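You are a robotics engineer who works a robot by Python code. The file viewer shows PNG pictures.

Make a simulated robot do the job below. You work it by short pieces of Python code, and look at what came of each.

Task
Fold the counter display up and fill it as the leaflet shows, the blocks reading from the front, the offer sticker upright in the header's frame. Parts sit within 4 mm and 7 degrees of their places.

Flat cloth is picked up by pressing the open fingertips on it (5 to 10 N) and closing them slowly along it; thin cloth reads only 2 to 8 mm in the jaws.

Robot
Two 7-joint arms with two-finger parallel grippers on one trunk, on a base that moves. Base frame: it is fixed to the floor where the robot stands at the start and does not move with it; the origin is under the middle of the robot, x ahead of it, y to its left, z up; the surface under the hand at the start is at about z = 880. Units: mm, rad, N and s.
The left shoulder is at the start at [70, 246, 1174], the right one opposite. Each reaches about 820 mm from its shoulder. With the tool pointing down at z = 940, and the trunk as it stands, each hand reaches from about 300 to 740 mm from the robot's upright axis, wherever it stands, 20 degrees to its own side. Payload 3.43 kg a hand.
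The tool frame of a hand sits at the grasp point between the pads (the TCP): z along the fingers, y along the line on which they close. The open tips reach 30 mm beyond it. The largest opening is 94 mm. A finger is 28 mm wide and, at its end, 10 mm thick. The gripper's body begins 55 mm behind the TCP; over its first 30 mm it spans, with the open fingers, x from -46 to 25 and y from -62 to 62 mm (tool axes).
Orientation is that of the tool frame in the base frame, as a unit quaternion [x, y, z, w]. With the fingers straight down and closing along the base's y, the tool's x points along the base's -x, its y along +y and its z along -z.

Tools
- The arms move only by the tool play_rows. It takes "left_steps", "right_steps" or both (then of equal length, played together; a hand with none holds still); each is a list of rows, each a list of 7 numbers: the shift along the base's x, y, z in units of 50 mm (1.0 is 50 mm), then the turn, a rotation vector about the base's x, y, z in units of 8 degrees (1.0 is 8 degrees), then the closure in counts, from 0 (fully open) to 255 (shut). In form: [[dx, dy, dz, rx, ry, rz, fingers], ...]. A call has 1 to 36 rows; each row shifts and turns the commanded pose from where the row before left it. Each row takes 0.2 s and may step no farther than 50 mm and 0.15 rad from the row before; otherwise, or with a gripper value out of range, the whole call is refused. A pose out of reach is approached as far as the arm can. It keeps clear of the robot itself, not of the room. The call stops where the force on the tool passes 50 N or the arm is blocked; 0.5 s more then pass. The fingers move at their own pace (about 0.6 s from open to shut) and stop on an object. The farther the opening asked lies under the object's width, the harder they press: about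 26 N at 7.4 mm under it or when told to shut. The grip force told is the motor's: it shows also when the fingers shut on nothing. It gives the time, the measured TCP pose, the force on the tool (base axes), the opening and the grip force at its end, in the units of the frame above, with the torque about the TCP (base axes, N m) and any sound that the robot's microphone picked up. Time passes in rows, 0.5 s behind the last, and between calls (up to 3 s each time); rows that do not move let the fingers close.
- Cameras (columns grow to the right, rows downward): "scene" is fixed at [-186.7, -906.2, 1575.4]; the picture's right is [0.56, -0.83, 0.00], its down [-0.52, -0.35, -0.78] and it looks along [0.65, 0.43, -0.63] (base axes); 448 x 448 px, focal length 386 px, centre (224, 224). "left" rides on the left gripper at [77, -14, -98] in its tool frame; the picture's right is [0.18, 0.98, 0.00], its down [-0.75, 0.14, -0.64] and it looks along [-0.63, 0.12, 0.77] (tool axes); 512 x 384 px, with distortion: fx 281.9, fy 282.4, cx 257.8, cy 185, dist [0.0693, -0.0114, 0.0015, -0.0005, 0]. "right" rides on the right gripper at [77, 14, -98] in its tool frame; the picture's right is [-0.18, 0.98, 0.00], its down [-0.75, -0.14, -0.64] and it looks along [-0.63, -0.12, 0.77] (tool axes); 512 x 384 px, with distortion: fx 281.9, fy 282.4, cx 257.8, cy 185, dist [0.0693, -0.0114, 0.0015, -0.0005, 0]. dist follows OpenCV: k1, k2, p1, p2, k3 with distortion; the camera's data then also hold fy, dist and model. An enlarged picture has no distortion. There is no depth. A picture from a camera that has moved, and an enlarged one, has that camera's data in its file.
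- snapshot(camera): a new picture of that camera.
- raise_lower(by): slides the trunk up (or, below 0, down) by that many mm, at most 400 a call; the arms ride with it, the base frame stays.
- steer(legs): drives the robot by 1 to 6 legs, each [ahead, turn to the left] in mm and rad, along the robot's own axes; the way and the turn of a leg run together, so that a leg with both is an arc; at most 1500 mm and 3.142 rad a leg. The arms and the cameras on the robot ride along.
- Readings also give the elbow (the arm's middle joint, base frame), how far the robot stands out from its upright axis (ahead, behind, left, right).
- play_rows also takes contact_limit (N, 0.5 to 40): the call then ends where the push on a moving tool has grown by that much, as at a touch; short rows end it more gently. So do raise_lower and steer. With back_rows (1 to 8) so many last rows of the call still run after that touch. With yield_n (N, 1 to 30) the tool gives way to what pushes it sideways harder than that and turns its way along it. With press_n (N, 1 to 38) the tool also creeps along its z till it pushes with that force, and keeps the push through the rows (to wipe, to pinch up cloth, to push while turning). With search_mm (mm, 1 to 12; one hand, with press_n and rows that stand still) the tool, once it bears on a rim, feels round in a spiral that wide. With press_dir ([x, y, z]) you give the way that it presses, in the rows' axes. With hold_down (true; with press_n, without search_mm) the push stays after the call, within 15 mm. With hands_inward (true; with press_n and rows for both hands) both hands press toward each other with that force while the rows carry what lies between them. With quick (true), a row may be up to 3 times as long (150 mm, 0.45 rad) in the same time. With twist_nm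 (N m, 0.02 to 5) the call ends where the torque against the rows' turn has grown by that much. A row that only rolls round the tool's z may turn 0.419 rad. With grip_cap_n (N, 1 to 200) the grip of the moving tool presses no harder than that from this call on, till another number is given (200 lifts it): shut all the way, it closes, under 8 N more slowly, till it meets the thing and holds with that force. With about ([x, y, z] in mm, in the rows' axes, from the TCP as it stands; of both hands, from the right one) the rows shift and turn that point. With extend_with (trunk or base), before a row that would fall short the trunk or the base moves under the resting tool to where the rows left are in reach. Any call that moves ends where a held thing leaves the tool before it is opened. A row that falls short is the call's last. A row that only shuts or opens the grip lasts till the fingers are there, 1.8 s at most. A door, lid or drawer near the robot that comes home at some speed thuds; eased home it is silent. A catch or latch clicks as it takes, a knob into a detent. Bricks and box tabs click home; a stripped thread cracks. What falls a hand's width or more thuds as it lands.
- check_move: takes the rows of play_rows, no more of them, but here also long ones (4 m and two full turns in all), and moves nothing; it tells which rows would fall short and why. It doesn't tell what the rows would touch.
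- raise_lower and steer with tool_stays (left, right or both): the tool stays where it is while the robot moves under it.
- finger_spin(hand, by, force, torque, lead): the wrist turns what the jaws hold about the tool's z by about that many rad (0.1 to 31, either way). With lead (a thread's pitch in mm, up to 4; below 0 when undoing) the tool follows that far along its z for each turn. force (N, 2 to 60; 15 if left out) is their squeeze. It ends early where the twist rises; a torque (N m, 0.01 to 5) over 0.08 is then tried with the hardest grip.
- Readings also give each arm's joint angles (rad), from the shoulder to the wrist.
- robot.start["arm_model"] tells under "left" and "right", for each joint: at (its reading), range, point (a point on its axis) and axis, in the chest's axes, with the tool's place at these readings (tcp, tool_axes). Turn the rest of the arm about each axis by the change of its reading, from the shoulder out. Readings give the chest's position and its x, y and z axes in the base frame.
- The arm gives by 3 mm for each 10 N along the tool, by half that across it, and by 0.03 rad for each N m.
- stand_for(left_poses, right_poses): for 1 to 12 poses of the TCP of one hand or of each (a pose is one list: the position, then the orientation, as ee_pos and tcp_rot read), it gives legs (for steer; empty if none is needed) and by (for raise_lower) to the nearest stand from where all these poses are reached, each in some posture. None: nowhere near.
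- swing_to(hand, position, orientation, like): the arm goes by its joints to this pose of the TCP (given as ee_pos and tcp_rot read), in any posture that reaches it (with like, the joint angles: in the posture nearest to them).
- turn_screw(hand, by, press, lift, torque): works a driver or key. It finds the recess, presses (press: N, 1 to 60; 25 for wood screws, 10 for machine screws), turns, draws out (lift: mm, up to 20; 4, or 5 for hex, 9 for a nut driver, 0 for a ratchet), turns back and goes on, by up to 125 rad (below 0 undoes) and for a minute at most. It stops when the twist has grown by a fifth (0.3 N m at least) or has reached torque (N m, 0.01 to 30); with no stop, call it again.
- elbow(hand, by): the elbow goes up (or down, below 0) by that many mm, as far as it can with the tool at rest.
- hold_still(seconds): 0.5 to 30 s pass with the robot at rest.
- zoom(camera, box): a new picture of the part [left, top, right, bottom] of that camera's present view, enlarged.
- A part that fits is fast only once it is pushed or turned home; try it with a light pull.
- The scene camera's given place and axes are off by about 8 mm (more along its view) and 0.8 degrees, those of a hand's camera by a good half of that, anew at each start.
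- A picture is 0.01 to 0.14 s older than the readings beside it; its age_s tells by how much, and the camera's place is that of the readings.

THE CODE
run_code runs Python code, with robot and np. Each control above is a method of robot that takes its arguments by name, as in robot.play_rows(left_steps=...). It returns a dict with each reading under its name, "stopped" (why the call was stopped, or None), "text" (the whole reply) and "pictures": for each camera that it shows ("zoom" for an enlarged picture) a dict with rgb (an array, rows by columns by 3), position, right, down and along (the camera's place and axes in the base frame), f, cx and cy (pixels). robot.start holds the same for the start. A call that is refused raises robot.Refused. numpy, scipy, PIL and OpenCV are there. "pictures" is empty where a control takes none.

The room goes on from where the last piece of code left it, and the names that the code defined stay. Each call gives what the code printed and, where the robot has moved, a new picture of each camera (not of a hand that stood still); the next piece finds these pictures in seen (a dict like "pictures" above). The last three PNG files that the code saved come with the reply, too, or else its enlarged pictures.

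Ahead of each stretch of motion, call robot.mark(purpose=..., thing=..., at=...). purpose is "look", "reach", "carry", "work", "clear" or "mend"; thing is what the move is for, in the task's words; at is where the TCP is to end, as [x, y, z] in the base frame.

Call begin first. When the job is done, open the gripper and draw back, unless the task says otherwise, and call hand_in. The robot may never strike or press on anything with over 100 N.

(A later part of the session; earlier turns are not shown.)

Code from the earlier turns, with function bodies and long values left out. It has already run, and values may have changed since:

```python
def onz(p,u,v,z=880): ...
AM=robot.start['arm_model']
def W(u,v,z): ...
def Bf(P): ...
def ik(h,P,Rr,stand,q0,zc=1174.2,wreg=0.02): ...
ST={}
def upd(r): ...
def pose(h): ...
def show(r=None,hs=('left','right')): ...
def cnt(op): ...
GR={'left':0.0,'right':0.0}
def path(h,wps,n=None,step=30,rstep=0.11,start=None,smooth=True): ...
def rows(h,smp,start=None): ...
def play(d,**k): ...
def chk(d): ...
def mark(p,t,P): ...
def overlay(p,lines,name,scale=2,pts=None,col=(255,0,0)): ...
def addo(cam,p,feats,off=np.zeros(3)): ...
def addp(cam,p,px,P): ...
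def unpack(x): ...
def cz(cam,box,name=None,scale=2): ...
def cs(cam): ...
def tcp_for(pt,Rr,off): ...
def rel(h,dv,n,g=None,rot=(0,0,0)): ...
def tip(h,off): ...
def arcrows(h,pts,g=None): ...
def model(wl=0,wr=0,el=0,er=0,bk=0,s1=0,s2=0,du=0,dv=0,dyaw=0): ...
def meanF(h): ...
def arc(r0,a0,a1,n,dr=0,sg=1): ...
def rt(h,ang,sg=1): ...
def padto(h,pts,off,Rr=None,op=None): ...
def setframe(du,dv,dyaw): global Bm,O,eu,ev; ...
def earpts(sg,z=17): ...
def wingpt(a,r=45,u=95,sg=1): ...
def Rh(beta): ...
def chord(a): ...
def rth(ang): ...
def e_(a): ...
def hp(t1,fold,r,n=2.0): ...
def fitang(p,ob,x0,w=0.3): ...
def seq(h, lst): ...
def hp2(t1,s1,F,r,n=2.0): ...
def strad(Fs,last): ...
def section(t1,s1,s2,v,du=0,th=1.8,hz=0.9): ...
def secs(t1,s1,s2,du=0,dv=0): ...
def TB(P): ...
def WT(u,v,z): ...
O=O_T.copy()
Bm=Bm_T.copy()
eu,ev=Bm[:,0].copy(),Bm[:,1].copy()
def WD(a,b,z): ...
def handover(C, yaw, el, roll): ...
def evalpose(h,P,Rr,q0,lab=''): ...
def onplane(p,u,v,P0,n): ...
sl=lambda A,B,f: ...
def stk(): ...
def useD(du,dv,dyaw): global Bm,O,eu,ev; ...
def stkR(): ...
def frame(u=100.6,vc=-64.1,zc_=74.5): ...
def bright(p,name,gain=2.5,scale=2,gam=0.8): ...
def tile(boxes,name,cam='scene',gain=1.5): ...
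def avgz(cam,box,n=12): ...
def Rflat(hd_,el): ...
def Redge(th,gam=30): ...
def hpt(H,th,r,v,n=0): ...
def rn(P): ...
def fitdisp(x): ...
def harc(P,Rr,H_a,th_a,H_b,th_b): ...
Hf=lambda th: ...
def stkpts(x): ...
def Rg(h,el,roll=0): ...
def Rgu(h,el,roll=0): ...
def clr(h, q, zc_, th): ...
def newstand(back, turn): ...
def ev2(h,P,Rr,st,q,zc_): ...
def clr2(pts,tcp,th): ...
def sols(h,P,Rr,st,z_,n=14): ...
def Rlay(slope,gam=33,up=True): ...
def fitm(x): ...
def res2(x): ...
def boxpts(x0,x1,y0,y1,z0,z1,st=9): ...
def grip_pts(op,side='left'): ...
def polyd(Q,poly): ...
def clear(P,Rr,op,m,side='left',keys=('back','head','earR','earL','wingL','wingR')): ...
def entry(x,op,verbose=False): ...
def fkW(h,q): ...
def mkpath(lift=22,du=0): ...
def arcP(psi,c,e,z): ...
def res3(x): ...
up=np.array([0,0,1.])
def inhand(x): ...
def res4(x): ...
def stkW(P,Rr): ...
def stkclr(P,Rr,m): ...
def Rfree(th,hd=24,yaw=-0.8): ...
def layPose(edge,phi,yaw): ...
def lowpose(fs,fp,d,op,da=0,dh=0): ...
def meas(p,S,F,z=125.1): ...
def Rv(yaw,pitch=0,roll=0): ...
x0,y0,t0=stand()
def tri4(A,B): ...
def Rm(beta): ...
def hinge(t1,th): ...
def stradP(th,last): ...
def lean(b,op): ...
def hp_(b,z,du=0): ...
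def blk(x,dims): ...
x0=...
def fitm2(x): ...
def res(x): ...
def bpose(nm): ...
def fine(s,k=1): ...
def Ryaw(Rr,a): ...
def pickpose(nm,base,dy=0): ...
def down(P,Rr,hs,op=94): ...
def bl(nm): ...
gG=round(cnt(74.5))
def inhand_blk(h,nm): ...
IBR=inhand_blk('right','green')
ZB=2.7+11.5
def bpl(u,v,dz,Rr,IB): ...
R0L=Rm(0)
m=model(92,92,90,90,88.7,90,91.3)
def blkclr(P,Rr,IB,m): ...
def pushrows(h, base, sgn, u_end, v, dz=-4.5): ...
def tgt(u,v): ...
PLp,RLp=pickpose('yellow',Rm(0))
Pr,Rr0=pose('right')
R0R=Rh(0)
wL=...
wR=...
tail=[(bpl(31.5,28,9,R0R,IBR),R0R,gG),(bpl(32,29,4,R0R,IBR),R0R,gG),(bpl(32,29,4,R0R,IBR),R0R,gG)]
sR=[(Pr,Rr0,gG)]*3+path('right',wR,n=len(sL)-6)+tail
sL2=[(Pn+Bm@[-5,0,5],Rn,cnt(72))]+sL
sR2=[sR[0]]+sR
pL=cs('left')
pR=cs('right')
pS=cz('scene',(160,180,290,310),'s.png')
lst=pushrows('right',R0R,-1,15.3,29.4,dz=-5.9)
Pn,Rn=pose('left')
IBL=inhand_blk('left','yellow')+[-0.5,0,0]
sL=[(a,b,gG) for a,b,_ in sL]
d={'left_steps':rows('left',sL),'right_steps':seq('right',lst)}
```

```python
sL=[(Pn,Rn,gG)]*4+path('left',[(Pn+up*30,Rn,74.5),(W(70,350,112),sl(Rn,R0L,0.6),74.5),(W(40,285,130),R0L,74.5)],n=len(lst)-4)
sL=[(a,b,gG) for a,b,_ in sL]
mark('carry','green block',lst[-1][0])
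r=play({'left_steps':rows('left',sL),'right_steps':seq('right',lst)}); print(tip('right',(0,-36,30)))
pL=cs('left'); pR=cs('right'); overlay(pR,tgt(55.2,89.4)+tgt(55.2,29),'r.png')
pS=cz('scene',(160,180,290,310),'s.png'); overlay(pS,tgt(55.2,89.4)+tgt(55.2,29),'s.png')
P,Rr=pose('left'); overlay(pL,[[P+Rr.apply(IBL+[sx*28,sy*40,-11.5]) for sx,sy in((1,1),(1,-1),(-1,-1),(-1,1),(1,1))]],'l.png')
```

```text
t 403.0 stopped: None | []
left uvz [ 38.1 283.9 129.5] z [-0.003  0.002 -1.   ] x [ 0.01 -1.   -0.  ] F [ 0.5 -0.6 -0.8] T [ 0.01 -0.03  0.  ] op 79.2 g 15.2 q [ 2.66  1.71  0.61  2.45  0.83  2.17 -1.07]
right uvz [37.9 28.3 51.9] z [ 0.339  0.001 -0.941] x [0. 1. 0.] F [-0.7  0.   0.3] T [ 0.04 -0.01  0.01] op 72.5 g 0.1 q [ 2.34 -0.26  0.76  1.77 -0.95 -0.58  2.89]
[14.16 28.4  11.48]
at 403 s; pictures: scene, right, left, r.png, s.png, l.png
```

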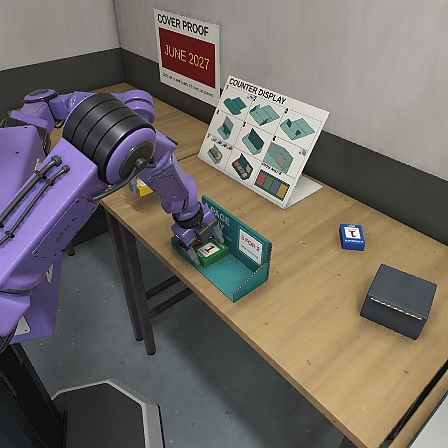

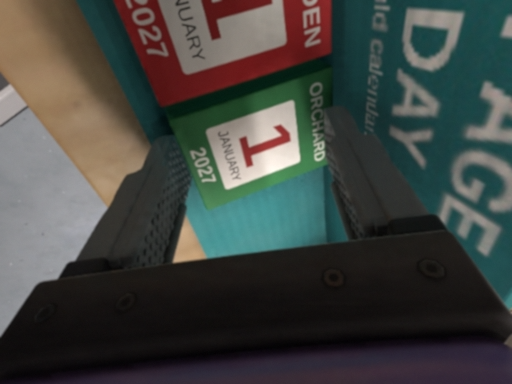

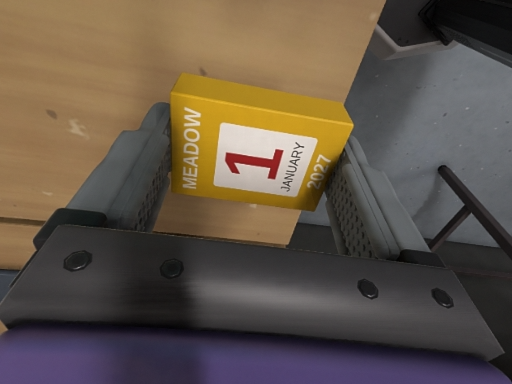

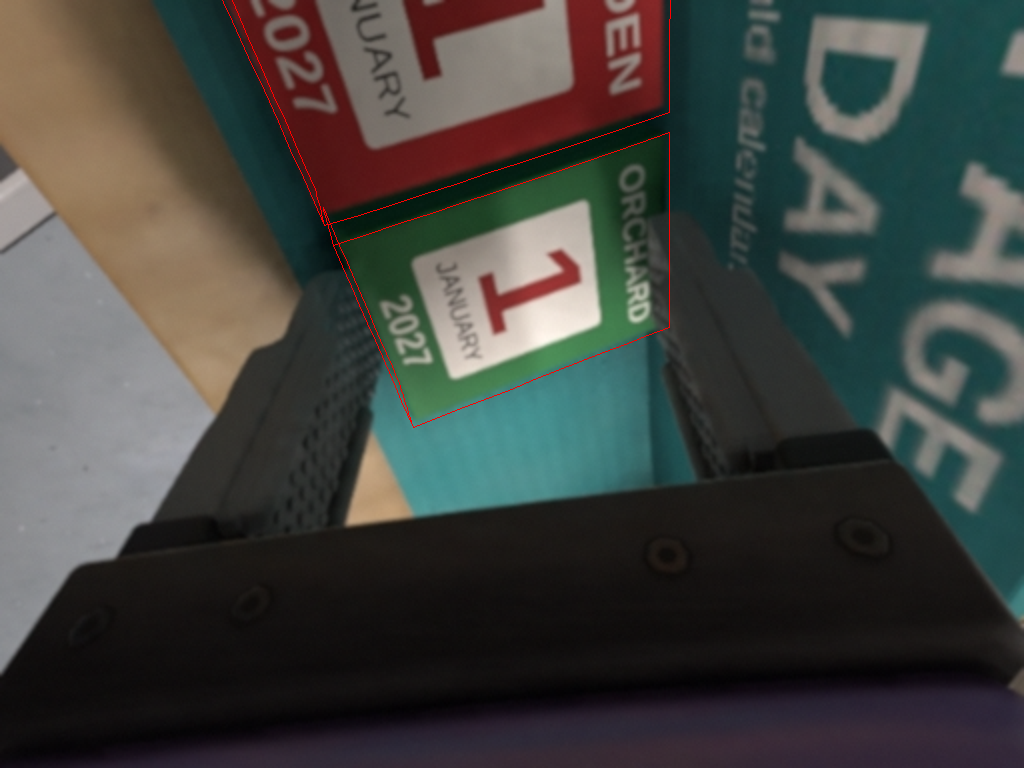

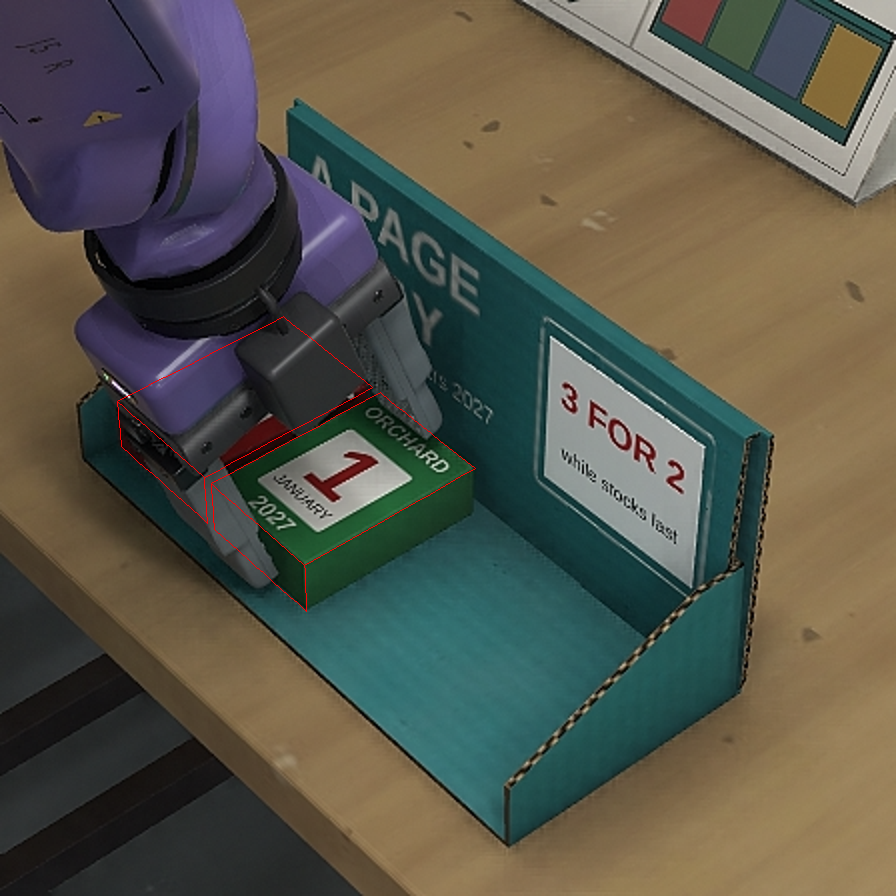

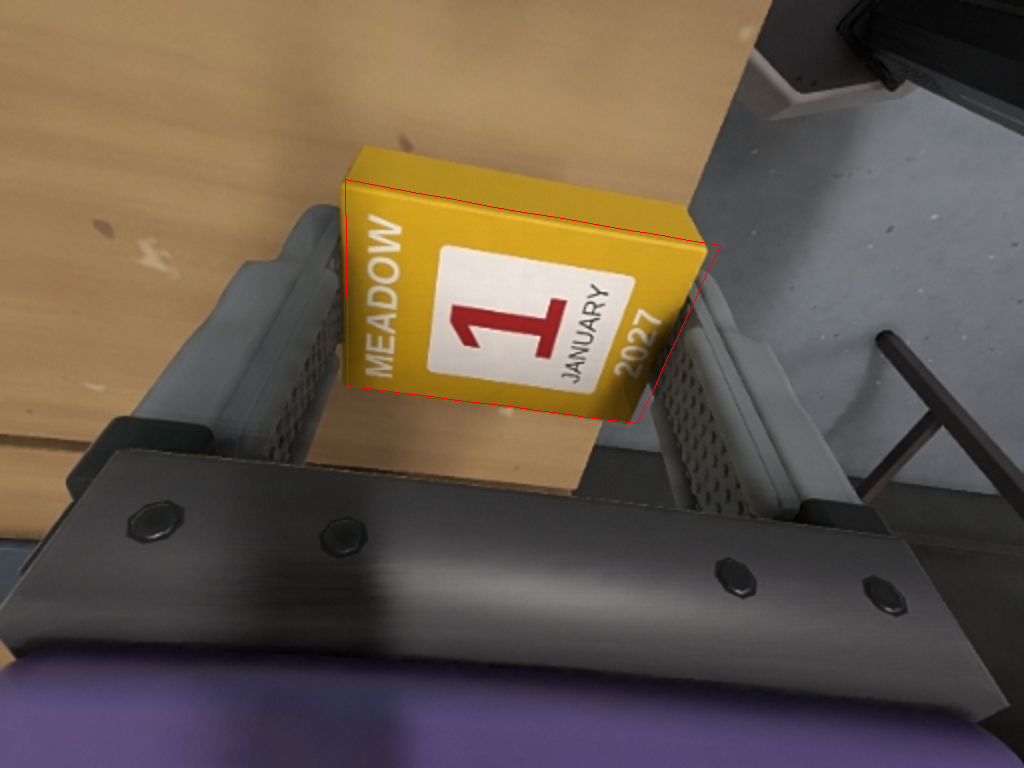

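```python
import inspect
print(pose('left'),pose('right'),gG,IBL,IBR)
```

```text
(array([ 445.1, -219.9, 1010.1]), Rotation.from_matrix(array([[-0.26769003, -0.96350204, -0.00242086],
                            [-0.96350204,  0.26768203,  0.00318513],
                            [-0.00242086,  0.00318513, -0.999992  ]]))) (array([ 374.8, -465.6,  932.5]), Rotation.from_matrix(array([[ 0.27550687,  0.90434068,  0.32598143],
                            [ 0.96129834, -0.25961045, -0.09223838],
                            [ 0.00121327,  0.33877772, -0.94086566]]))) 53 [-0.73360465  0.         26.80136165] [ 0.08208419  0.         24.5989945 ]
at 403 s; pictures: none, as the robot has not moved
```

```python
show()
p=cs('scene'); overlay(p,[tgt(55.2,-91.8)[0],tgt(55.2,-31.4)[0]]+bl('blue'),'s.png')
p=cz('scene',(160,180,290,310),'z.png')
print(ST.keys())
print({k:np.round(Bf(np.array(v)),1).tolist() for k,v in m.items()})
print(ZB, x0,y0,t0)
```

```text
left uvz [ 38.1 283.9 129.5] z [-0.003  0.002 -1.   ] x [ 0.01 -1.   -0.  ] F [ 0.5 -0.6 -0.8] T [ 0.01 -0.03  0.  ] op 79.2 g 15.2 q [ 2.66  1.71  0.61  2.45  0.83  2.17 -1.07]
right uvz [37.9 28.3 51.9] z [ 0.339  0.001 -0.941] x [0. 1. 0.] F [-0.7  0.   0.3] T [ 0.04 -0.01  0.01] op 72.5 g 0.1 q [ 2.34 -0.26  0.76  1.77 -0.95 -0.58  2.89]
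dict_keys(['stopped', 'time_s', 'left_ee_pos', 'left_tcp_rot', 'left_wrist_force', 'left_wrist_torque', 'left_opening', 'left_gripper_force', 'left_joint angles', 'left_elbow', 'right_ee_pos', 'right_tcp_rot', 'right_wrist_force', 'right_wrist_torque', 'right_opening', 'right_gripper_force', 'right_joint angles', 'right_elbow', 'trunk travel left (down, up)', 'robot x, y, heading', 'stands out', 'chest position', 'chest axes', 'arm_model', "left joints allow a turn about the tool's z of", "right joints allow a turn about the tool's z of", 'left_mean force', 'right_mean force', 'right_still pressing with', 'stopped in row 9 (left hand)', 'stopped in row 12 (left hand)', 'stopped in row 8 (left hand)', 'stopped in row 7 (left hand)', 'stops so far', 'stopped in row 14 (left hand)', 'heard', 'stopped in row 5 (left hand)', 'left_still pressing with'])
{'floor': [[-0.0, 124.0, 1.8], [107.8, 124.0, 1.8], [107.8, -124.0, 1.8], [0.0, -124.0, 1.8], [-0.0, 124.0, 1.8]], 'wingL': [[-0.0, 124.0, 1.8], [0.0, 123.0, 29.9], [84.9, 121.8, 64.1], [104.8, 121.8, 64.1], [104.8, 124.0, 1.8]], 'earL': [[104.8, 121.8, 64.1], [104.8, 72.1, 62.3], [104.8, 52.6, 49.5], [104.8, 54.2, 3.0], [104.8, 123.9, 5.4]], 'wingR': [[0.0, -124.0, 1.8], [-0.0, -123.0, 29.9], [84.9, -121.8, 64.1], [104.8, -121.8, 64.1], [104.8, -124.0, 1.8]], 'earR': [[104.8, -121.8, 64.1], [104.8, -72.1, 62.3], [104.8, -52.6, 49.5], [104.8, -54.2, 3.0], [104.8, -123.9, 5.4]], 'back': [[107.8, 125.8, 1.8], [110.5, 125.8, 120.3], [110.5, -125.8, 120.3], [107.8, -125.8, 1.8], [107.8, 125.8, 1.8]], 'spine': [[110.5, 121.5, 120.3], [103.5, 121.5, 120.4], [103.5, -121.5, 120.4], [110.5, -121.5, 120.3], [110.5, 121.5, 120.3]], 'head': [[103.5, 121.5, 120.4], [103.5, 118.5, 4.8], [103.5, -118.5, 4.8], [103.5, -121.5, 120.4], [103.5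, 121.5, 120.4]]}
14.2 (390, -180, -150) -189.2 -0.524
at 403 s; pictures: s.png, z.png
```

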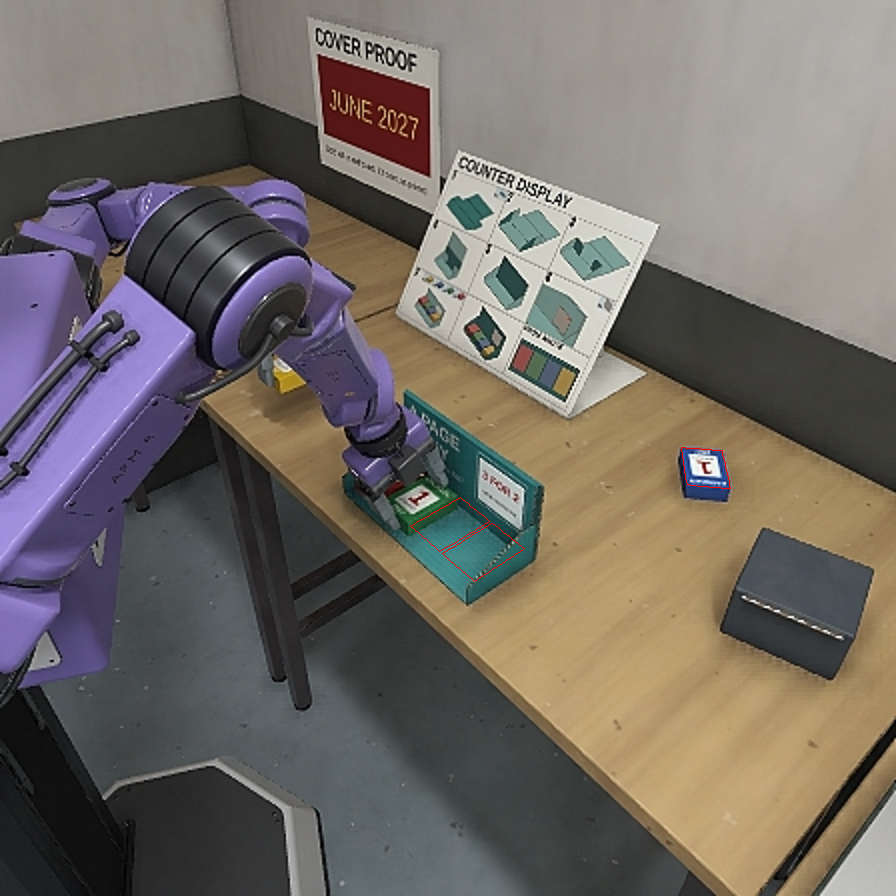

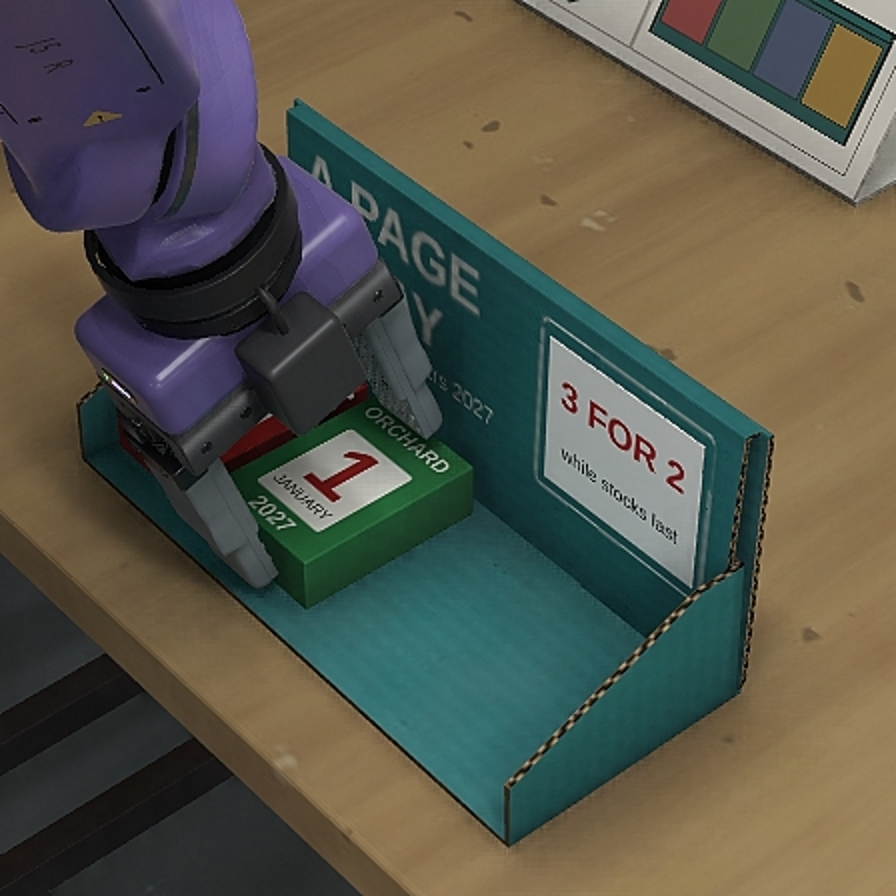

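```python
print(ST['robot x, y, heading'], ST['chest position'], AM['right']['range'], AM['left']['range'])
print(ST["right joints allow a turn about the tool's z of"],ST["left joints allow a turn about the tool's z of"])
x0,y0,t0=ST['robot x, y, heading']; zc=ST['chest position'][2]
st=(x0,y0,t0)
def track(h,smp,st,q=None,zc=zc,every=1):
    q=np.array(ST[h+'_joint angles']) if q is None else q
    for i,s in enumerate(smp):
        q,e,mg,pts=ik(h,s[0],s[1],st,q,zc)
        if i%every==0 or i==len(smp)-1: print(i,np.round(Bf(s[0])),'e',round(e,1),'m',round(mg,2),np.round(q,2),'elbow',np.round(Bf(pts[3])))
    return q
wl=[(W(27,150,128),R0L),(W(27,-40,120),R0L),(bpl(27,-85,42,R0L,IBL),R0L),(bpl(30,-87,20,R0L,IBL),R0L),(bpl(32,-91.7,4,R0L,IBL),R0L)]
sl_=path('left',wl); qL=track('left',sl_,st,every=2)
wr=[(W(33,28.3,57),None),(W(24,28,92),None),(W(18,5,135),None),(W(10,-150,165),Ryaw(Rh(-8),-30)),(W(30,-320,175),Ryaw(Rh(0),-70))]
sr_=path('right',wr); qR=track('right',sr_,st,every=2)
```

```text
[-15.0, -238.6, -0.729] [-11.1, -238.4, 1172.9] [[-1.15192, 2.96706], [-0.40143, 2.56563], [-2.56563, 2.56563], [0.03491, 2.51327], [-2.86234, 2.86234], [-2.86234, 2.86234], [-3.00197, 3.00197]] [[-1.15192, 2.96706], [-0.40143, 2.56563], [-2.56563, 2.56563], [0.03491, 2.51327], [-2.86234, 2.86234], [-2.86234, 2.86234], [-3.00197, 3.00197]]
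[0.0, -6.109] [1.92, -4.189]
0 [ 35. 256. 129.] e 0.0 m 0.08 [ 2.27  1.53  0.97  2.43  1.01  1.98 -0.87] elbow [-69. 574. 302.]
2 [ 30. 200. 129.] e 0.0 m 0.14 [ 2.1   1.28  1.11  2.37  1.14  1.82 -0.64] elbow [-22. 531. 336.]
4 [ 27. 144. 128.] e 0.0 m 0.24 [ 2.04  1.05  1.17  2.28  1.23  1.72 -0.48] elbow [ 14. 477. 358.]
6 [ 26.  85. 127.] e 0.0 m 0.38 [ 2.    0.82  1.21  2.14  1.29  1.66 -0.38] elbow [ 38. 416. 372.]
8 [ 26.  27. 125.] e 0.0 m 0.55 [ 1.96  0.61  1.23  1.96  1.35  1.62 -0.33] elbow [ 48. 356. 380.]
10 [ 27. -27. 121.] e 0.0 m 0.73 [ 1.93  0.42  1.24  1.78  1.39  1.59 -0.33] elbow [ 47. 301. 381.]
12 [ 27. -78.  97.] e 0.0 m 0.65 [ 1.86  0.25  1.23  1.58  1.39  1.56 -0.33] elbow [ 41. 249. 364.]
14 [ 32. -92.  45.] e 0.0 m 0.59 [ 1.73  0.19  1.22  1.49  1.32  1.51 -0.32] elbow [ 42. 230. 329.]
0 [27. 28. 76.] e 0.0 m 0.13 [ 2.46 -0.27  0.76  1.82 -0.79 -0.55  2.77] elbow [-232. -108.  492.]
2 [ 19.   8. 133.] e 0.0 m 0.25 [ 2.6  -0.15  0.79  1.89 -0.6  -0.63  2.61] elbow [-268. -126.  524.]
4 [ 12. -40. 150.] e 0.0 m 0.32 [ 2.65 -0.09  0.7   1.89 -0.41 -0.73  2.58] elbow [-285. -140.  535.]
6 [   9. -105.  161.] e 0.0 m 0.3 [ 2.67 -0.03  0.57  1.86 -0.23 -0.84  2.55] elbow [-294. -156.  538.]
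8 [  11. -164.  166.] e 0.0 m 0.31 [ 2.66 -0.03  0.41  1.78 -0.05 -0.94  2.52] elbow [-292. -161.  536.]
10 [  15. -218.  171.] e 0.0 m 0.33 [ 2.63 -0.06  0.25  1.69  0.14 -1.02  2.52] elbow [-284. -161.  531.]
12 [  21. -270.  174.] e 0.0 m 0.3 [ 2.56 -0.1   0.09  1.55  0.33 -1.13  2.55] elbow [-266. -164.  517.]
14 [  30. -320.  175.] e 0.0 m 0.27 [ 2.45 -0.13 -0.09  1.37  0.53 -1.28  2.63] elbow [-242. -171.  494.]
at 403 s; pictures: none, as the robot has not moved
```

```python
p=cs('scene')
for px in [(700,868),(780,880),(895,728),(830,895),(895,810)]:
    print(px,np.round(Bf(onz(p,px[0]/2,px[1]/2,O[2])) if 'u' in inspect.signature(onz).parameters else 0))
```

```text
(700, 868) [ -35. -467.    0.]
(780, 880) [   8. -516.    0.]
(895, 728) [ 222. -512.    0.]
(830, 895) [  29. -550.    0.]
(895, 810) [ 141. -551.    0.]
at 403 s; pictures: none, as the robot has not moved
```

```python
from scipy.spatial import cKDTree
wr=[(W(33,28.3,57),None,72),(W(22,28,92),None,72),(W(12,5,135),None,72),(W(-15,-150,170),Rh(-10),80),(W(-85,-395,185),Rh(0),94)]
print('pitch check',np.round(Bm.T@Rh(-20).as_matrix()[:,2],2))
sr_=path('right',wr,step=33)
wl=[(W(27,150,126),R0L),(W(27,-40,115),R0L),(bpl(27,-82,62,R0L,IBL),R0L),(bpl(27,-85,42,R0L,IBL),R0L),(bpl(30,-87,22,R0L,IBL),R0L)]
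sl_=path('left',wl,step=30)
print(len(sr_),len(sl_))
PL,RL_=pose('left'); 
nd=5
SL=[(PL,RL_,GR['left'])]*nd+sl_
SR=sr_+[sr_[-1]]*(len(SL)-len(sr_))
def cloud(P,Rr,op,side): return P+Rr.apply(np.concatenate(grip_pts(op,side)))
for i,(a,b) in enumerate(zip(SL,SR)):
    d=cKDTree(cloud(a[0],a[1],79,'left')).query(cloud(b[0],b[1],80,'right'))[0].min()
    print(i,np.round(Bf(a[0])),np.round(Bf(b[0])),round(d),clear(a[0],a[1],79,m,'left'),blkclr(a[0],a[1],IBL,m),clear(b[0],b[1],72,m,'right') if i<8 else '')
D={'left_steps':rows('left',SL),'right_steps':rows('right',SR)}
chk(D)
```

```text
pitch check [ 0.34 -0.   -0.94]
16 14
0 [ 38. 284. 130.] [26. 29. 77.] 59 {'F': (np.float64(96.3), 'floor'), 'B': (np.float64(115.1), 'back')} (136.7, 'head') {'F': (np.float64(22.6), 'head'), 'B': (np.float64(46.6), 'head')}
1 [ 38. 284. 130.] [ 18.  23. 109.] 64 {'F': (np.float64(96.3), 'floor'), 'B': (np.float64(115.1), 'back')} (136.7, 'head') {'F': (np.float64(30.8), 'head'), 'B': (np.float64(75.5), 'head')}
2 [ 38. 284. 130.] [ 12.   5. 135.] 82 {'F': (np.float64(96.3), 'floor'), 'B': (np.float64(115.1), 'back')} (136.7, 'head') {'F': (np.float64(36.6), 'head'), 'B': (np.float64(100.0), 'head')}
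3 [ 38. 284. 130.] [  6. -18. 146.] 105 {'F': (np.float64(96.3), 'floor'), 'B': (np.float64(115.1), 'back')} (136.7, 'head') {'F': (np.float64(44.3), 'head'), 'B': (np.float64(110.2), 'head')}
4 [ 38. 284. 130.] [  1. -48. 155.] 135 {'F': (np.float64(96.3), 'floor'), 'B': (np.float64(115.1), 'back')} (136.7, 'head') {'F': (np.float64(51.6), 'head'), 'B': (np.float64(117.7), 'head')}
5 [ 35. 255. 129.] [ -4. -81. 161.] 139 {'F': (np.float64(95.9), 'floor'), 'B': (np.float64(103.0), 'head')} (108.5, 'wingL') {'F': (np.float64(58.4), 'head'), 'B': (np.float64(123.3), 'head')}
6 [ 32. 226. 128.] [  -9. -116.  166.] 144 {'F': (np.float64(87.9), 'back'), 'B': (np.float64(97.8), 'back')} (80.7, 'wingL') {'F': (np.float64(64.9), 'head'), 'B': (np.float64(127.6), 'head')}
7 [ 30. 196. 128.] [ -15. -149.  170.] 148 {'F': (np.float64(61.2), 'back'), 'B': (np.float64(78.0), 'back')} (54.4, 'wingL') {'F': (np.float64(73.1), 'head'), 'B': (np.float64(131.2), 'head')}
8 [ 28. 167. 127.] [ -22. -180.  173.] 150 {'F': (np.float64(36.9), 'head'), 'B': (np.float64(64.6), 'head')} (32.9, 'wingL') 
9 [ 27. 138. 126.] [ -29. -210.  176.] 153 {'F': (np.float64(21.2), 'head'), 'B': (np.float64(60.6), 'head')} (27.1, 'wingL') 
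10 [ 26. 109. 125.] [ -37. -241.  178.] 156 {'F': (np.float64(21.6), 'head'), 'B': (np.float64(59.7), 'head')} (26.4, 'wingL') 
11 [ 26.  79. 123.] [ -46. -272.  181.] 159 {'F': (np.float64(21.7), 'head'), 'B': (np.float64(58.6), 'head')} (28.8, 'wingL') 
12 [ 26.  50. 122.] [ -55. -303.  182.] 162 {'F': (np.float64(21.5), 'head'), 'B': (np.float64(57.3), 'head')} (36.3, 'head') 
13 [ 26.  21. 120.] [ -64. -334.  184.] 166 {'F': (np.float64(21.1), 'head'), 'B': (np.float64(55.5), 'head')} (35.9, 'head') 
14 [ 27.  -8. 118.] [ -74. -364.  185.] 171 {'F': (np.float64(20.8), 'head'), 'B': (np.float64(53.3), 'head')} (35.6, 'head') 
15 [ 27. -37. 115.] [ -85. -395.  185.] 176 {'F': (np.float64(20.6), 'head'), 'B': (np.float64(50.5), 'head')} (35.4, 'head') 
16 [ 27. -70. 110.] [ -85. -395.  185.] 148 {'F': (np.float64(20.6), 'head'), 'B': (np.float64(45.2), 'head')} (26.9, 'wingR') 
17 [ 27. -85.  93.] [ -85. -395.  185.] 141 {'F': (np.float64(20.7), 'head'), 'B': (np.float64(29.8), 'head')} (9.0, 'wingR') 
18 [ 30. -88.  63.] [ -85. -395.  185.] 154 {'F': (np.float64(17.6), 'head'), 'B': (np.float64(10.1), 'head')} (6.2, 'wingR') 
19 rows: every row is in reach
at 403 s; pictures: scene
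```

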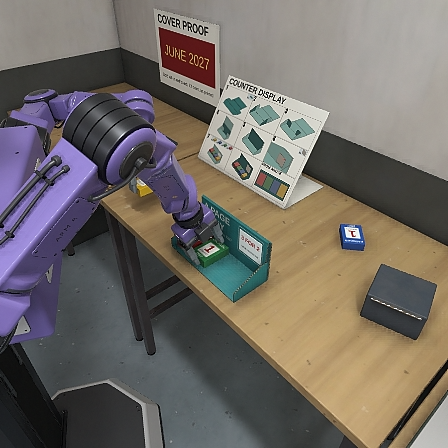

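```python
mark('carry','yellow block to the right end of the tray (right hand draws back from green)',SL[-1][0])
D={'left_steps':rows('left',SL+[SL[-1]]),'right_steps':rows('right',SR+[SR[-1]])}
r=play(D)
print(tip('left',IBL))
p=cz('scene',(160,180,290,310)); overlay(p,tgt(55.2,-91.8)+tgt(55.2,29)+tgt(55.2,89.4),'z.png')
p=cs('left'); overlay(p,tgt(55.2,-91.8)+[m['wingR']],'l.png')
```

```text
t 407.5 stopped: None | []
left uvz [ 31.9 -85.6  61.9] z [ 0.007 -0.    -1.   ] x [-0. -1.  0.] F [ 0.2  0.5 -0.7] T [0.   0.02 0.  ] op 79.2 g 15.8 q [ 1.89  0.16  1.09  1.53  1.53  1.39 -0.3 ]
right uvz [ -84.3 -392.6  184.1] z [ 0.    -0.003 -1.   ] x [ 0.  1. -0.] F [0.  0.  0.5] T [-0.02 -0.02 -0.04] op 94.0 g 0.0 q [ 2.59  0.79  0.41  1.68 -0.5  -1.49  1.94]
[ 32.07 -84.87  35.1 ]
at 408 s; pictures: scene, right, left, z.png, l.png
```

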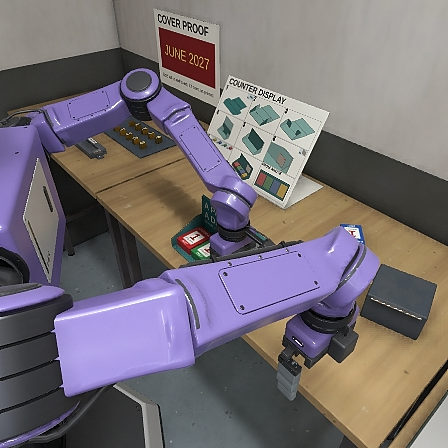

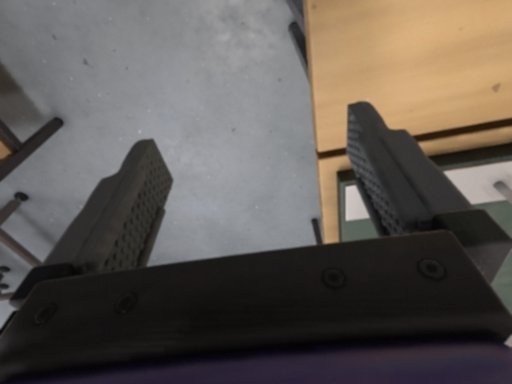

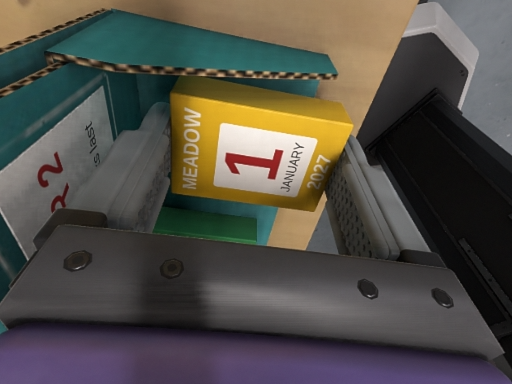

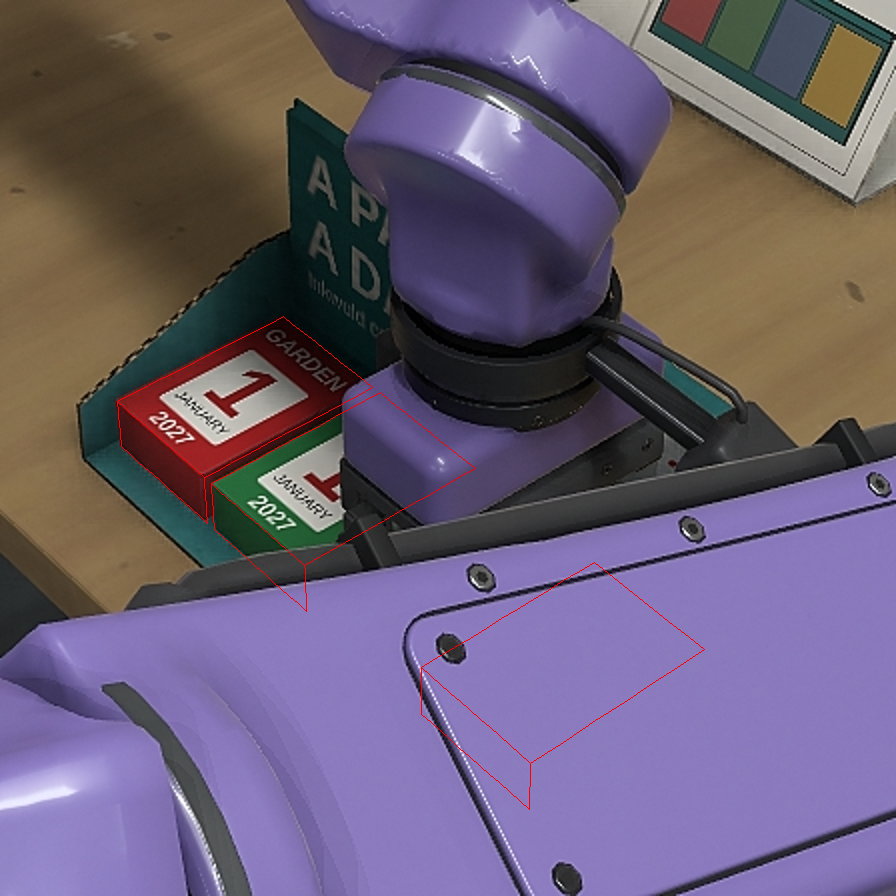

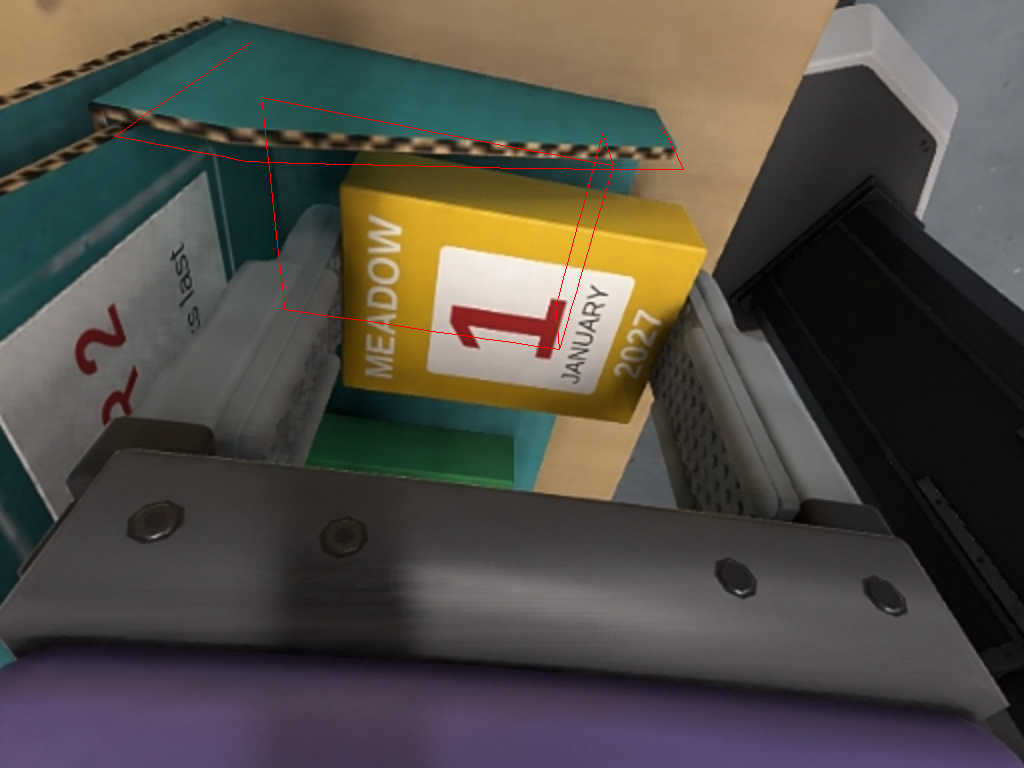

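```python
def oz(p,x,y,z): return np.round(Bf(onz(p,x/2,y/2,O[2]+z)),1)
for nm,x,y,z in [('wall top back outer',91,103,64.1),('wall bottom back',226,18,0),('wall front top outer',675,147,29.9),('wall front top inner',679,160,29.9),('wall front bottom',655,110,0),('knee inner',240,141,64.1),('floor front',637,165,2.7),('floor front2',533,490,2.7),('green FR top',514,484,25.7),('green FR bot',514,436,2.7)]: print(nm,oz(p,x,y,z))
C=np.array([oz(p,x,y,46.6) for x,y in[(341,186),(706,248),(628,421),(343,386)]]); print(C,C.mean(0))
```

```text
wall top back outer [ 106.8 -126.4   64.1]
wall bottom back [ 110.4 -127.6    0. ]
wall front top outer [   3.8 -127.5   29.9]
wall front top inner [   1.9 -125.    29.9]
wall front bottom [   2.7 -127.2    0. ]
knee inner [  85.5 -125.    64.1]
floor front [   3.5 -113.5    2.7]
floor front2 [ 3.8 31.8  2.7]
green FR top [17.7  1.  25.7]
green FR bot [18.1 -0.4  2.7]
[[  73.8 -112.6   46.6]
 [  -5.3 -112.8   46.6]
 [  -4.8  -57.9   46.6]
 [  74.5  -56.9   46.6]] [ 34.55 -85.05  46.6 ]
at 408 s; pictures: none, as the robot has not moved
```

```python
Pd=bpl(31.3,-92.2,3.5,R0L,IBL)
mark('carry','yellow block down to the tray floor',Pd)
sm=path('left',[(bpl(31.3,-90.5,12,R0L,IBL),R0L),(Pd,R0L)],n=3)
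r=play({'left_steps':rows('left',sm+[sm[-1]])})
print(tip('left',IBL))
```

```text
t 408.6 stopped: None | []
left uvz [ 32.4 -93.6  44.8] z [-0.006 -0.001 -1.   ] x [-0. -1.  0.] F [-0.8  0.5 -1.5] T [0.03 0.02 0.04] op 79.2 g 15.3 q [ 1.84  0.13  1.08  1.48  1.52  1.38 -0.3 ]
[ 32.23 -92.84  18.  ]
at 409 s; pictures: scene, left
```

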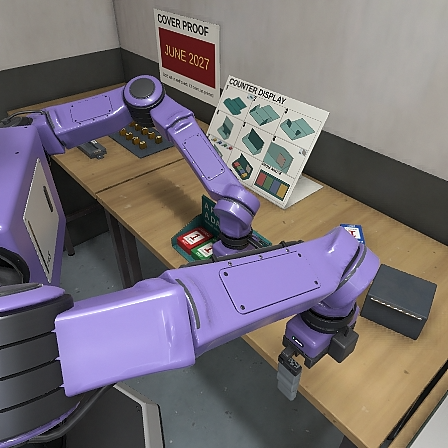

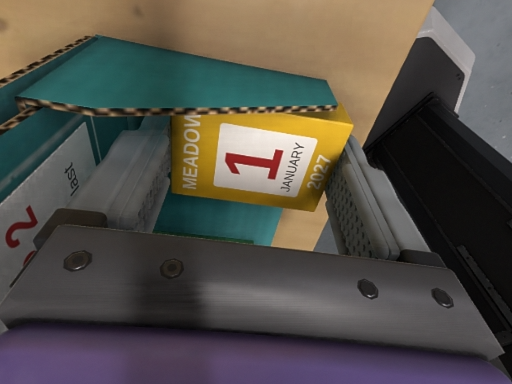

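```python
dz=14.2-tip('left',IBL)[2]-0.1
lst=pushrows('left',R0L,1,15.5,-92.7,dz)
for a in lst: print(np.round(Bf(a[0]),1),a[2],clear(a[0],a[1],a[2],m,'left'))
D={'left_steps':seq('left',lst)}
c=chk(D)
if 'every row is in reach' in c['text']:
    mark('carry','yellow block set down and pushed back to its place',lst[-1][0])
    r=play(D)
    print(tip('left',(0,36.2,30)))
    p=cs('left'); overlay(p,tgt(55.2,-92),'l.png')
```

```text
[ 32.4 -92.9  42.1] 74.4627450980392 {'F': (np.float64(9.1), 'floor'), 'B': (np.float64(7.7), 'head')}
[ 32.4 -92.7  40.9] 74.4627450980392 {'F': (np.float64(7.9), 'floor'), 'B': (np.float64(7.7), 'head')}
[ 32.4 -92.7  40.9] 74.4627450980392 {'F': (np.float64(7.9), 'floor'), 'B': (np.float64(7.7), 'head')}
[ 32.4 -92.7  40.9] 88 {'F': (np.float64(7.9), 'floor'), 'B': (np.float64(7.7), 'head')}
[ 32.4 -92.7  40.9] 88 {'F': (np.float64(7.9), 'floor'), 'B': (np.float64(7.7), 'head')}
[ 29.9 -92.7  46.1] 88 {'F': (np.float64(8.5), 'floor'), 'B': (np.float64(15.2), 'head')}
[ 26.6 -92.7  49.8] 88 {'F': (np.float64(7.1), 'floor'), 'B': (np.float64(25.1), 'head')}
[ 24.4 -92.7  53.5] 88 {'F': (np.float64(6.7), 'floor'), 'B': (np.float64(33.4), 'head')}
[ 23.  -92.7  54.8] 88 {'F': (np.float64(5.5), 'floor'), 'B': (np.float64(39.6), 'head')}
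[ 22.8 -92.7  53.7] 80 {'F': (np.float64(5.4), 'floor'), 'B': (np.float64(40.3), 'head')}
[ 25.4 -92.7  53. ] 72 {'F': (np.float64(6.1), 'floor'), 'B': (np.float64(37.6), 'head')}
[ 30.2 -92.7  53. ] 72 {'F': (np.float64(6.1), 'floor'), 'B': (np.float64(32.9), 'head')}
[ 34.3 -92.7  53. ] 72 {'F': (np.float64(6.1), 'floor'), 'B': (np.float64(28.8), 'head')}
[ 37.4 -92.7  53. ] 72 {'F': (np.float64(6.1), 'floor'), 'B': (np.float64(25.8), 'head')}
[ 39.1 -92.7  53. ] 72 {'F': (np.float64(6.1), 'floor'), 'B': (np.float64(24.2), 'head')}
[ 39.1 -92.7  53. ] 72 {'F': (np.float64(6.1), 'floor'), 'B': (np.float64(24.2), 'head')}
16 rows: every row is in reach
t 412.1 stopped: None | []
left uvz [ 38.  -92.7  54. ] z [ 0.346  0.001 -0.938] x [ 0.01 -1.    0.  ] F [-0.6  0.3 -0.2] T [-0.    0.05  0.  ] op 71.8 g 0.3 q [1.99 0.03 0.98 1.63 1.27 1.34 0.03]
[ 14.37 -92.84  13.33]
at 412 s; pictures: scene, left, l.png
```

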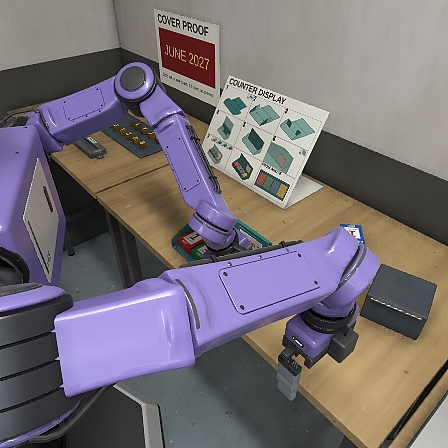

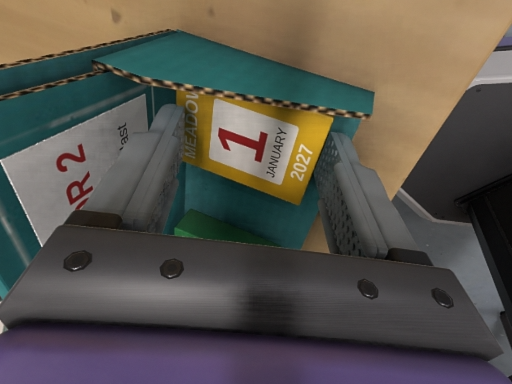

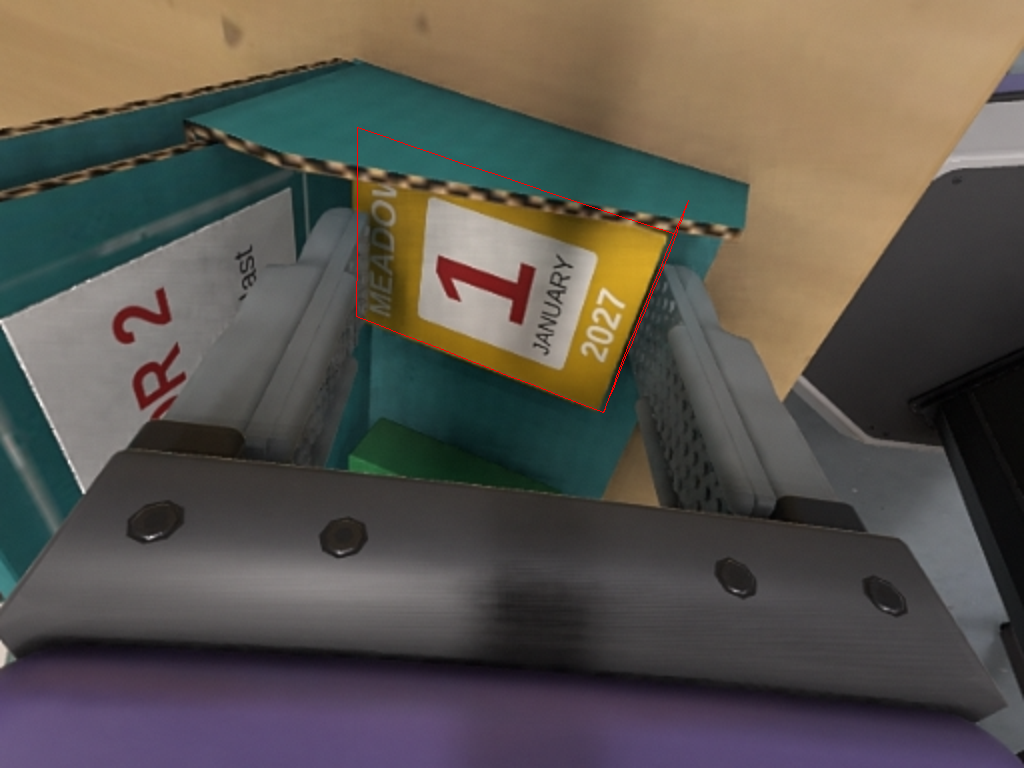

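```python
for nm,x,y,z in [('Y front inner',601,409,25.7),('Y front outer',669,237,25.7),('Y back inner',358,316,25.7),('Y back',353,185,25.7),('floor front',720,245,2.7),('floor front2',603,495,2.7),('floor front3',637,425,2.7),('green back bot',382,420,2.7),('green back top',349,457,25.7),('wall bot front',747,185,0),('wall bot back',355,59,0),('header foot',371,400,2.7)]: print(nm,oz(p,x,y,z))
x0,y0,t0=ST['robot x, y, heading']; zc=ST['chest position'][2]
print(Bf([x0,y0,880]),np.degrees(t0)-np.degrees(np.arctan2(eu[1],eu[0])),ST['stands out'])
Pp,Rp=pickpose('blue',Rm(0))
print(np.round(Bf(Pp),1),np.round(Bm.T@Rp.as_matrix(),2))
for ahead,turn in [(0,0.85),(50,0.75),(50,0.85),(70,0.8),(80,0.75)]:
    st=newstand(-ahead,turn); s=sols('right',Pp,Rp,st,zc,8); s2=sols('right',Pp+up*70,Rp,st,zc,8)
    print(ahead,turn,np.round(Bf([st[0],st[1],880])),[(round(a[0],2),np.round(a[1],2).tolist()) for a in s[:2]],len(s2))
print(robot.stand_for(right_poses=[list(Pp)+list(Rp.as_quat()),list(Pp+up*70)+list(Rp.as_quat())])['text'])
```

```text
Y front inner [ 16.2 -64.9  25.7]
Y front outer [  16.5 -119.    25.7]
Y back inner [ 94.7 -64.4  25.7]
Y back [  96.5 -105.2   25.7]
floor front [   3.4 -111.7    2.7]
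floor front2 [ 3.3 -6.3  2.7]
floor front3 [  2.8 -44.6   2.7]
green back bot [96.8  2.8  2.7]
green back top [97.4  2.6 25.7]
wall bot front [   3.5 -126.7    0. ]
wall bot back [ 111.8 -127.     0. ]
header foot [102.2  -5.9   2.7]
[-399.24277841  139.71721149   -0.6       ] -25.85164544280755 [576.0, 272.0, 314.0, 522.0]
[ 388.7 -166.6   36.4] [[-0.67  0.74  0.  ]
 [ 0.74  0.67  0.  ]
 [ 0.    0.   -1.  ]]
0 0.85 [-399.  140.   -1.] [] 0
50 0.75 [-351.  136.   -1.] [(np.float64(0.62), [1.82, 0.36, -0.31, 0.66, 0.62, -1.38, 1.01]), (np.float64(0.62), [1.84, 0.45, -0.07, 0.66, 0.33, -1.37, 1.09])] 8
50 0.85 [-351.  138.   -1.] [(np.float64(0.82), [1.96, 0.47, -0.35, 0.86, 0.53, -1.26, 0.93]), (np.float64(0.79), [1.91, 0.39, -0.53, 0.86, 0.78, -1.29, 0.85])] 7
70 0.8 [-331.  136.   -1.] [(np.float64(0.92), [1.79, 0.96, 0.91, 0.96, -0.74, -1.5, 1.51]), (np.float64(0.72), [1.96, 0.32, -0.48, 0.96, 0.72, -1.22, 0.85])] 8
80 0.75 [-321.  134.   -1.] [(np.float64(0.93), [1.93, 0.78, 0.54, 0.96, -0.48, -1.36, 1.41]), (np.float64(0.93), [1.57, 0.95, 1.35, 0.96, -0.94, -1.66, 1.63])] 5
legs: [[225.0, 0.0], [0.0, 0.524]]
by: 0.0
at 412 s; pictures: scene
```

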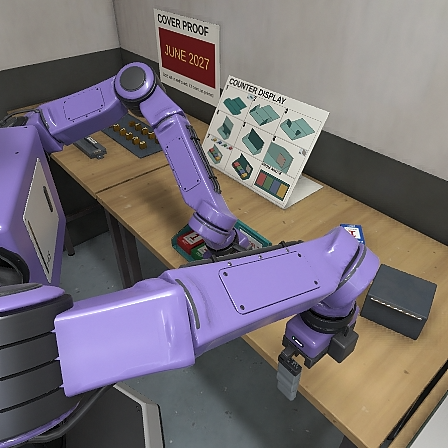

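```python
wl=[(W(33,-92.7,59),None,72),(W(22,-92,94),None,72),(W(12,-68,137),None,72),(W(0,50,165),Rm(-10),72),(W(-10,195,170),Rm(0),72)]
sm=path('left',wl,step=33)
P0,R0=pose('left'); sm=[(W(34,-92.7,60),R0,GR['left'])]+sm
for a in sm: print(np.round(Bf(a[0])),clear(a[0],a[1],72,m,'left'))
D={'left_steps':rows('left',sm)}
c=chk(D)
if 'every row is in reach' in c['text']:
    mark('clear','left hand back from the yellow block',sm[-1][0])
    r=play(D)
```

```text
[ 34. -93.  60.] {'F': (np.float64(12.9), 'floor'), 'B': (np.float64(31.3), 'head')}
[ 26. -93.  77.] {'F': (np.float64(14.2), 'wingR'), 'B': (np.float64(47.4), 'head')}
[ 20. -88. 108.] {'F': (np.float64(28.9), 'head'), 'B': (np.float64(73.7), 'head')}
[ 13. -72. 134.] {'F': (np.float64(35.4), 'head'), 'B': (np.float64(99.3), 'head')}
[  8. -50. 146.] {'F': (np.float64(42.1), 'head'), 'B': (np.float64(109.3), 'head')}
[  5. -21. 155.] {'F': (np.float64(47.8), 'head'), 'B': (np.float64(115.4), 'head')}
[  3.  12. 161.] {'F': (np.float64(52.2), 'head'), 'B': (np.float64(118.8), 'head')}
[  1.  44. 165.] {'F': (np.float64(55.7), 'head'), 'B': (np.float64(119.9), 'head')}
[ -2.  74. 166.] {'F': (np.float64(58.8), 'head'), 'B': (np.float64(119.8), 'head')}
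[ -4. 104. 168.] {'F': (np.float64(61.6), 'head'), 'B': (np.float64(119.3), 'head')}
[ -6. 134. 169.] {'F': (np.float64(64.2), 'head'), 'B': (np.float64(118.5), 'head')}
[ -8. 164. 170.] {'F': (np.float64(72.5), 'head'), 'B': (np.float64(118.4), 'head')}
[-10. 195. 170.] {'F': (np.float64(90.7), 'head'), 'B': (np.float64(124.8), 'head')}
13 rows: every row is in reach
t 415.3 stopped: None | []
left uvz [ -8.7 193.6 171.4] z [ 0.002 -0.001 -1.   ] x [-0.01 -1.    0.  ] F [ 0.   0.6 -0.4] T [-0.01  0.03  0.  ] op 71.5 g 0.0 q [ 2.57  1.18  0.83  2.46  1.4   1.74 -0.54]
at 415 s; pictures: scene, left
```

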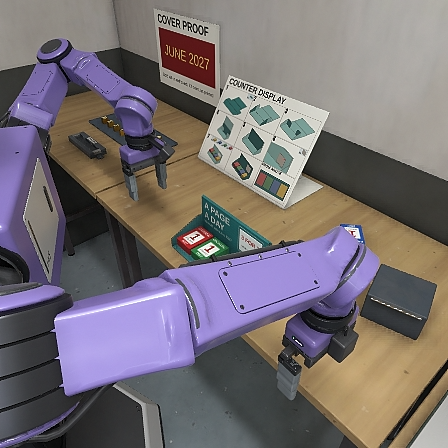

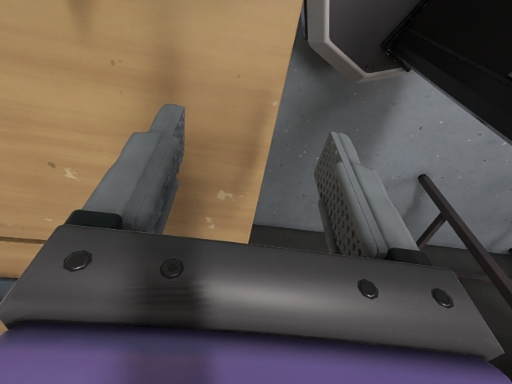

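```python
mark('reach','blue block',Pp+up*100)
r=upd(robot.steer(legs=[[60,0.82]])); show(r)
x0,y0,t0=ST['robot x, y, heading']; zc=ST['chest position'][2]
print(Bf([x0,y0,880]),np.degrees(t0)-np.degrees(np.arctan2(eu[1],eu[0])))
p=cz('scene',(160,180,290,310)); overlay(p,tgt(55.2,-92)+tgt(55.2,29)+tgt(55.2,89.4),'z.png')
p=cz('scene',(320,205,385,270)); overlay(p,bl('blue'),'z2.png')
```

```text
t 418.0 stopped: None | []
left uvz [-107.3  453.3  172. ] z [ 0.001 -0.004 -1.   ] x [ 0.72 -0.69  0.  ] F [-0.7 -0.1  0.5] T [ 0.01 -0.04  0.02] op 71.5 g 0.0 q [ 2.57  1.18  0.83  2.46  1.41  1.74 -0.53]
right uvz [263.4  -7.6 183.8] z [ 0.003  0.003 -1.   ] x [-0.72  0.69  0.  ] F [-0.8 -0.3 -0.3] T [ 0.02 -0.    0.01] op 94.0 g 0.0 q [ 2.59  0.79  0.41  1.68 -0.5  -1.49  1.93]
[-338.54326848  139.4535922    -0.6       ] 20.04227394717139
at 418 s; pictures: scene, right, left, z.png, z2.png
```

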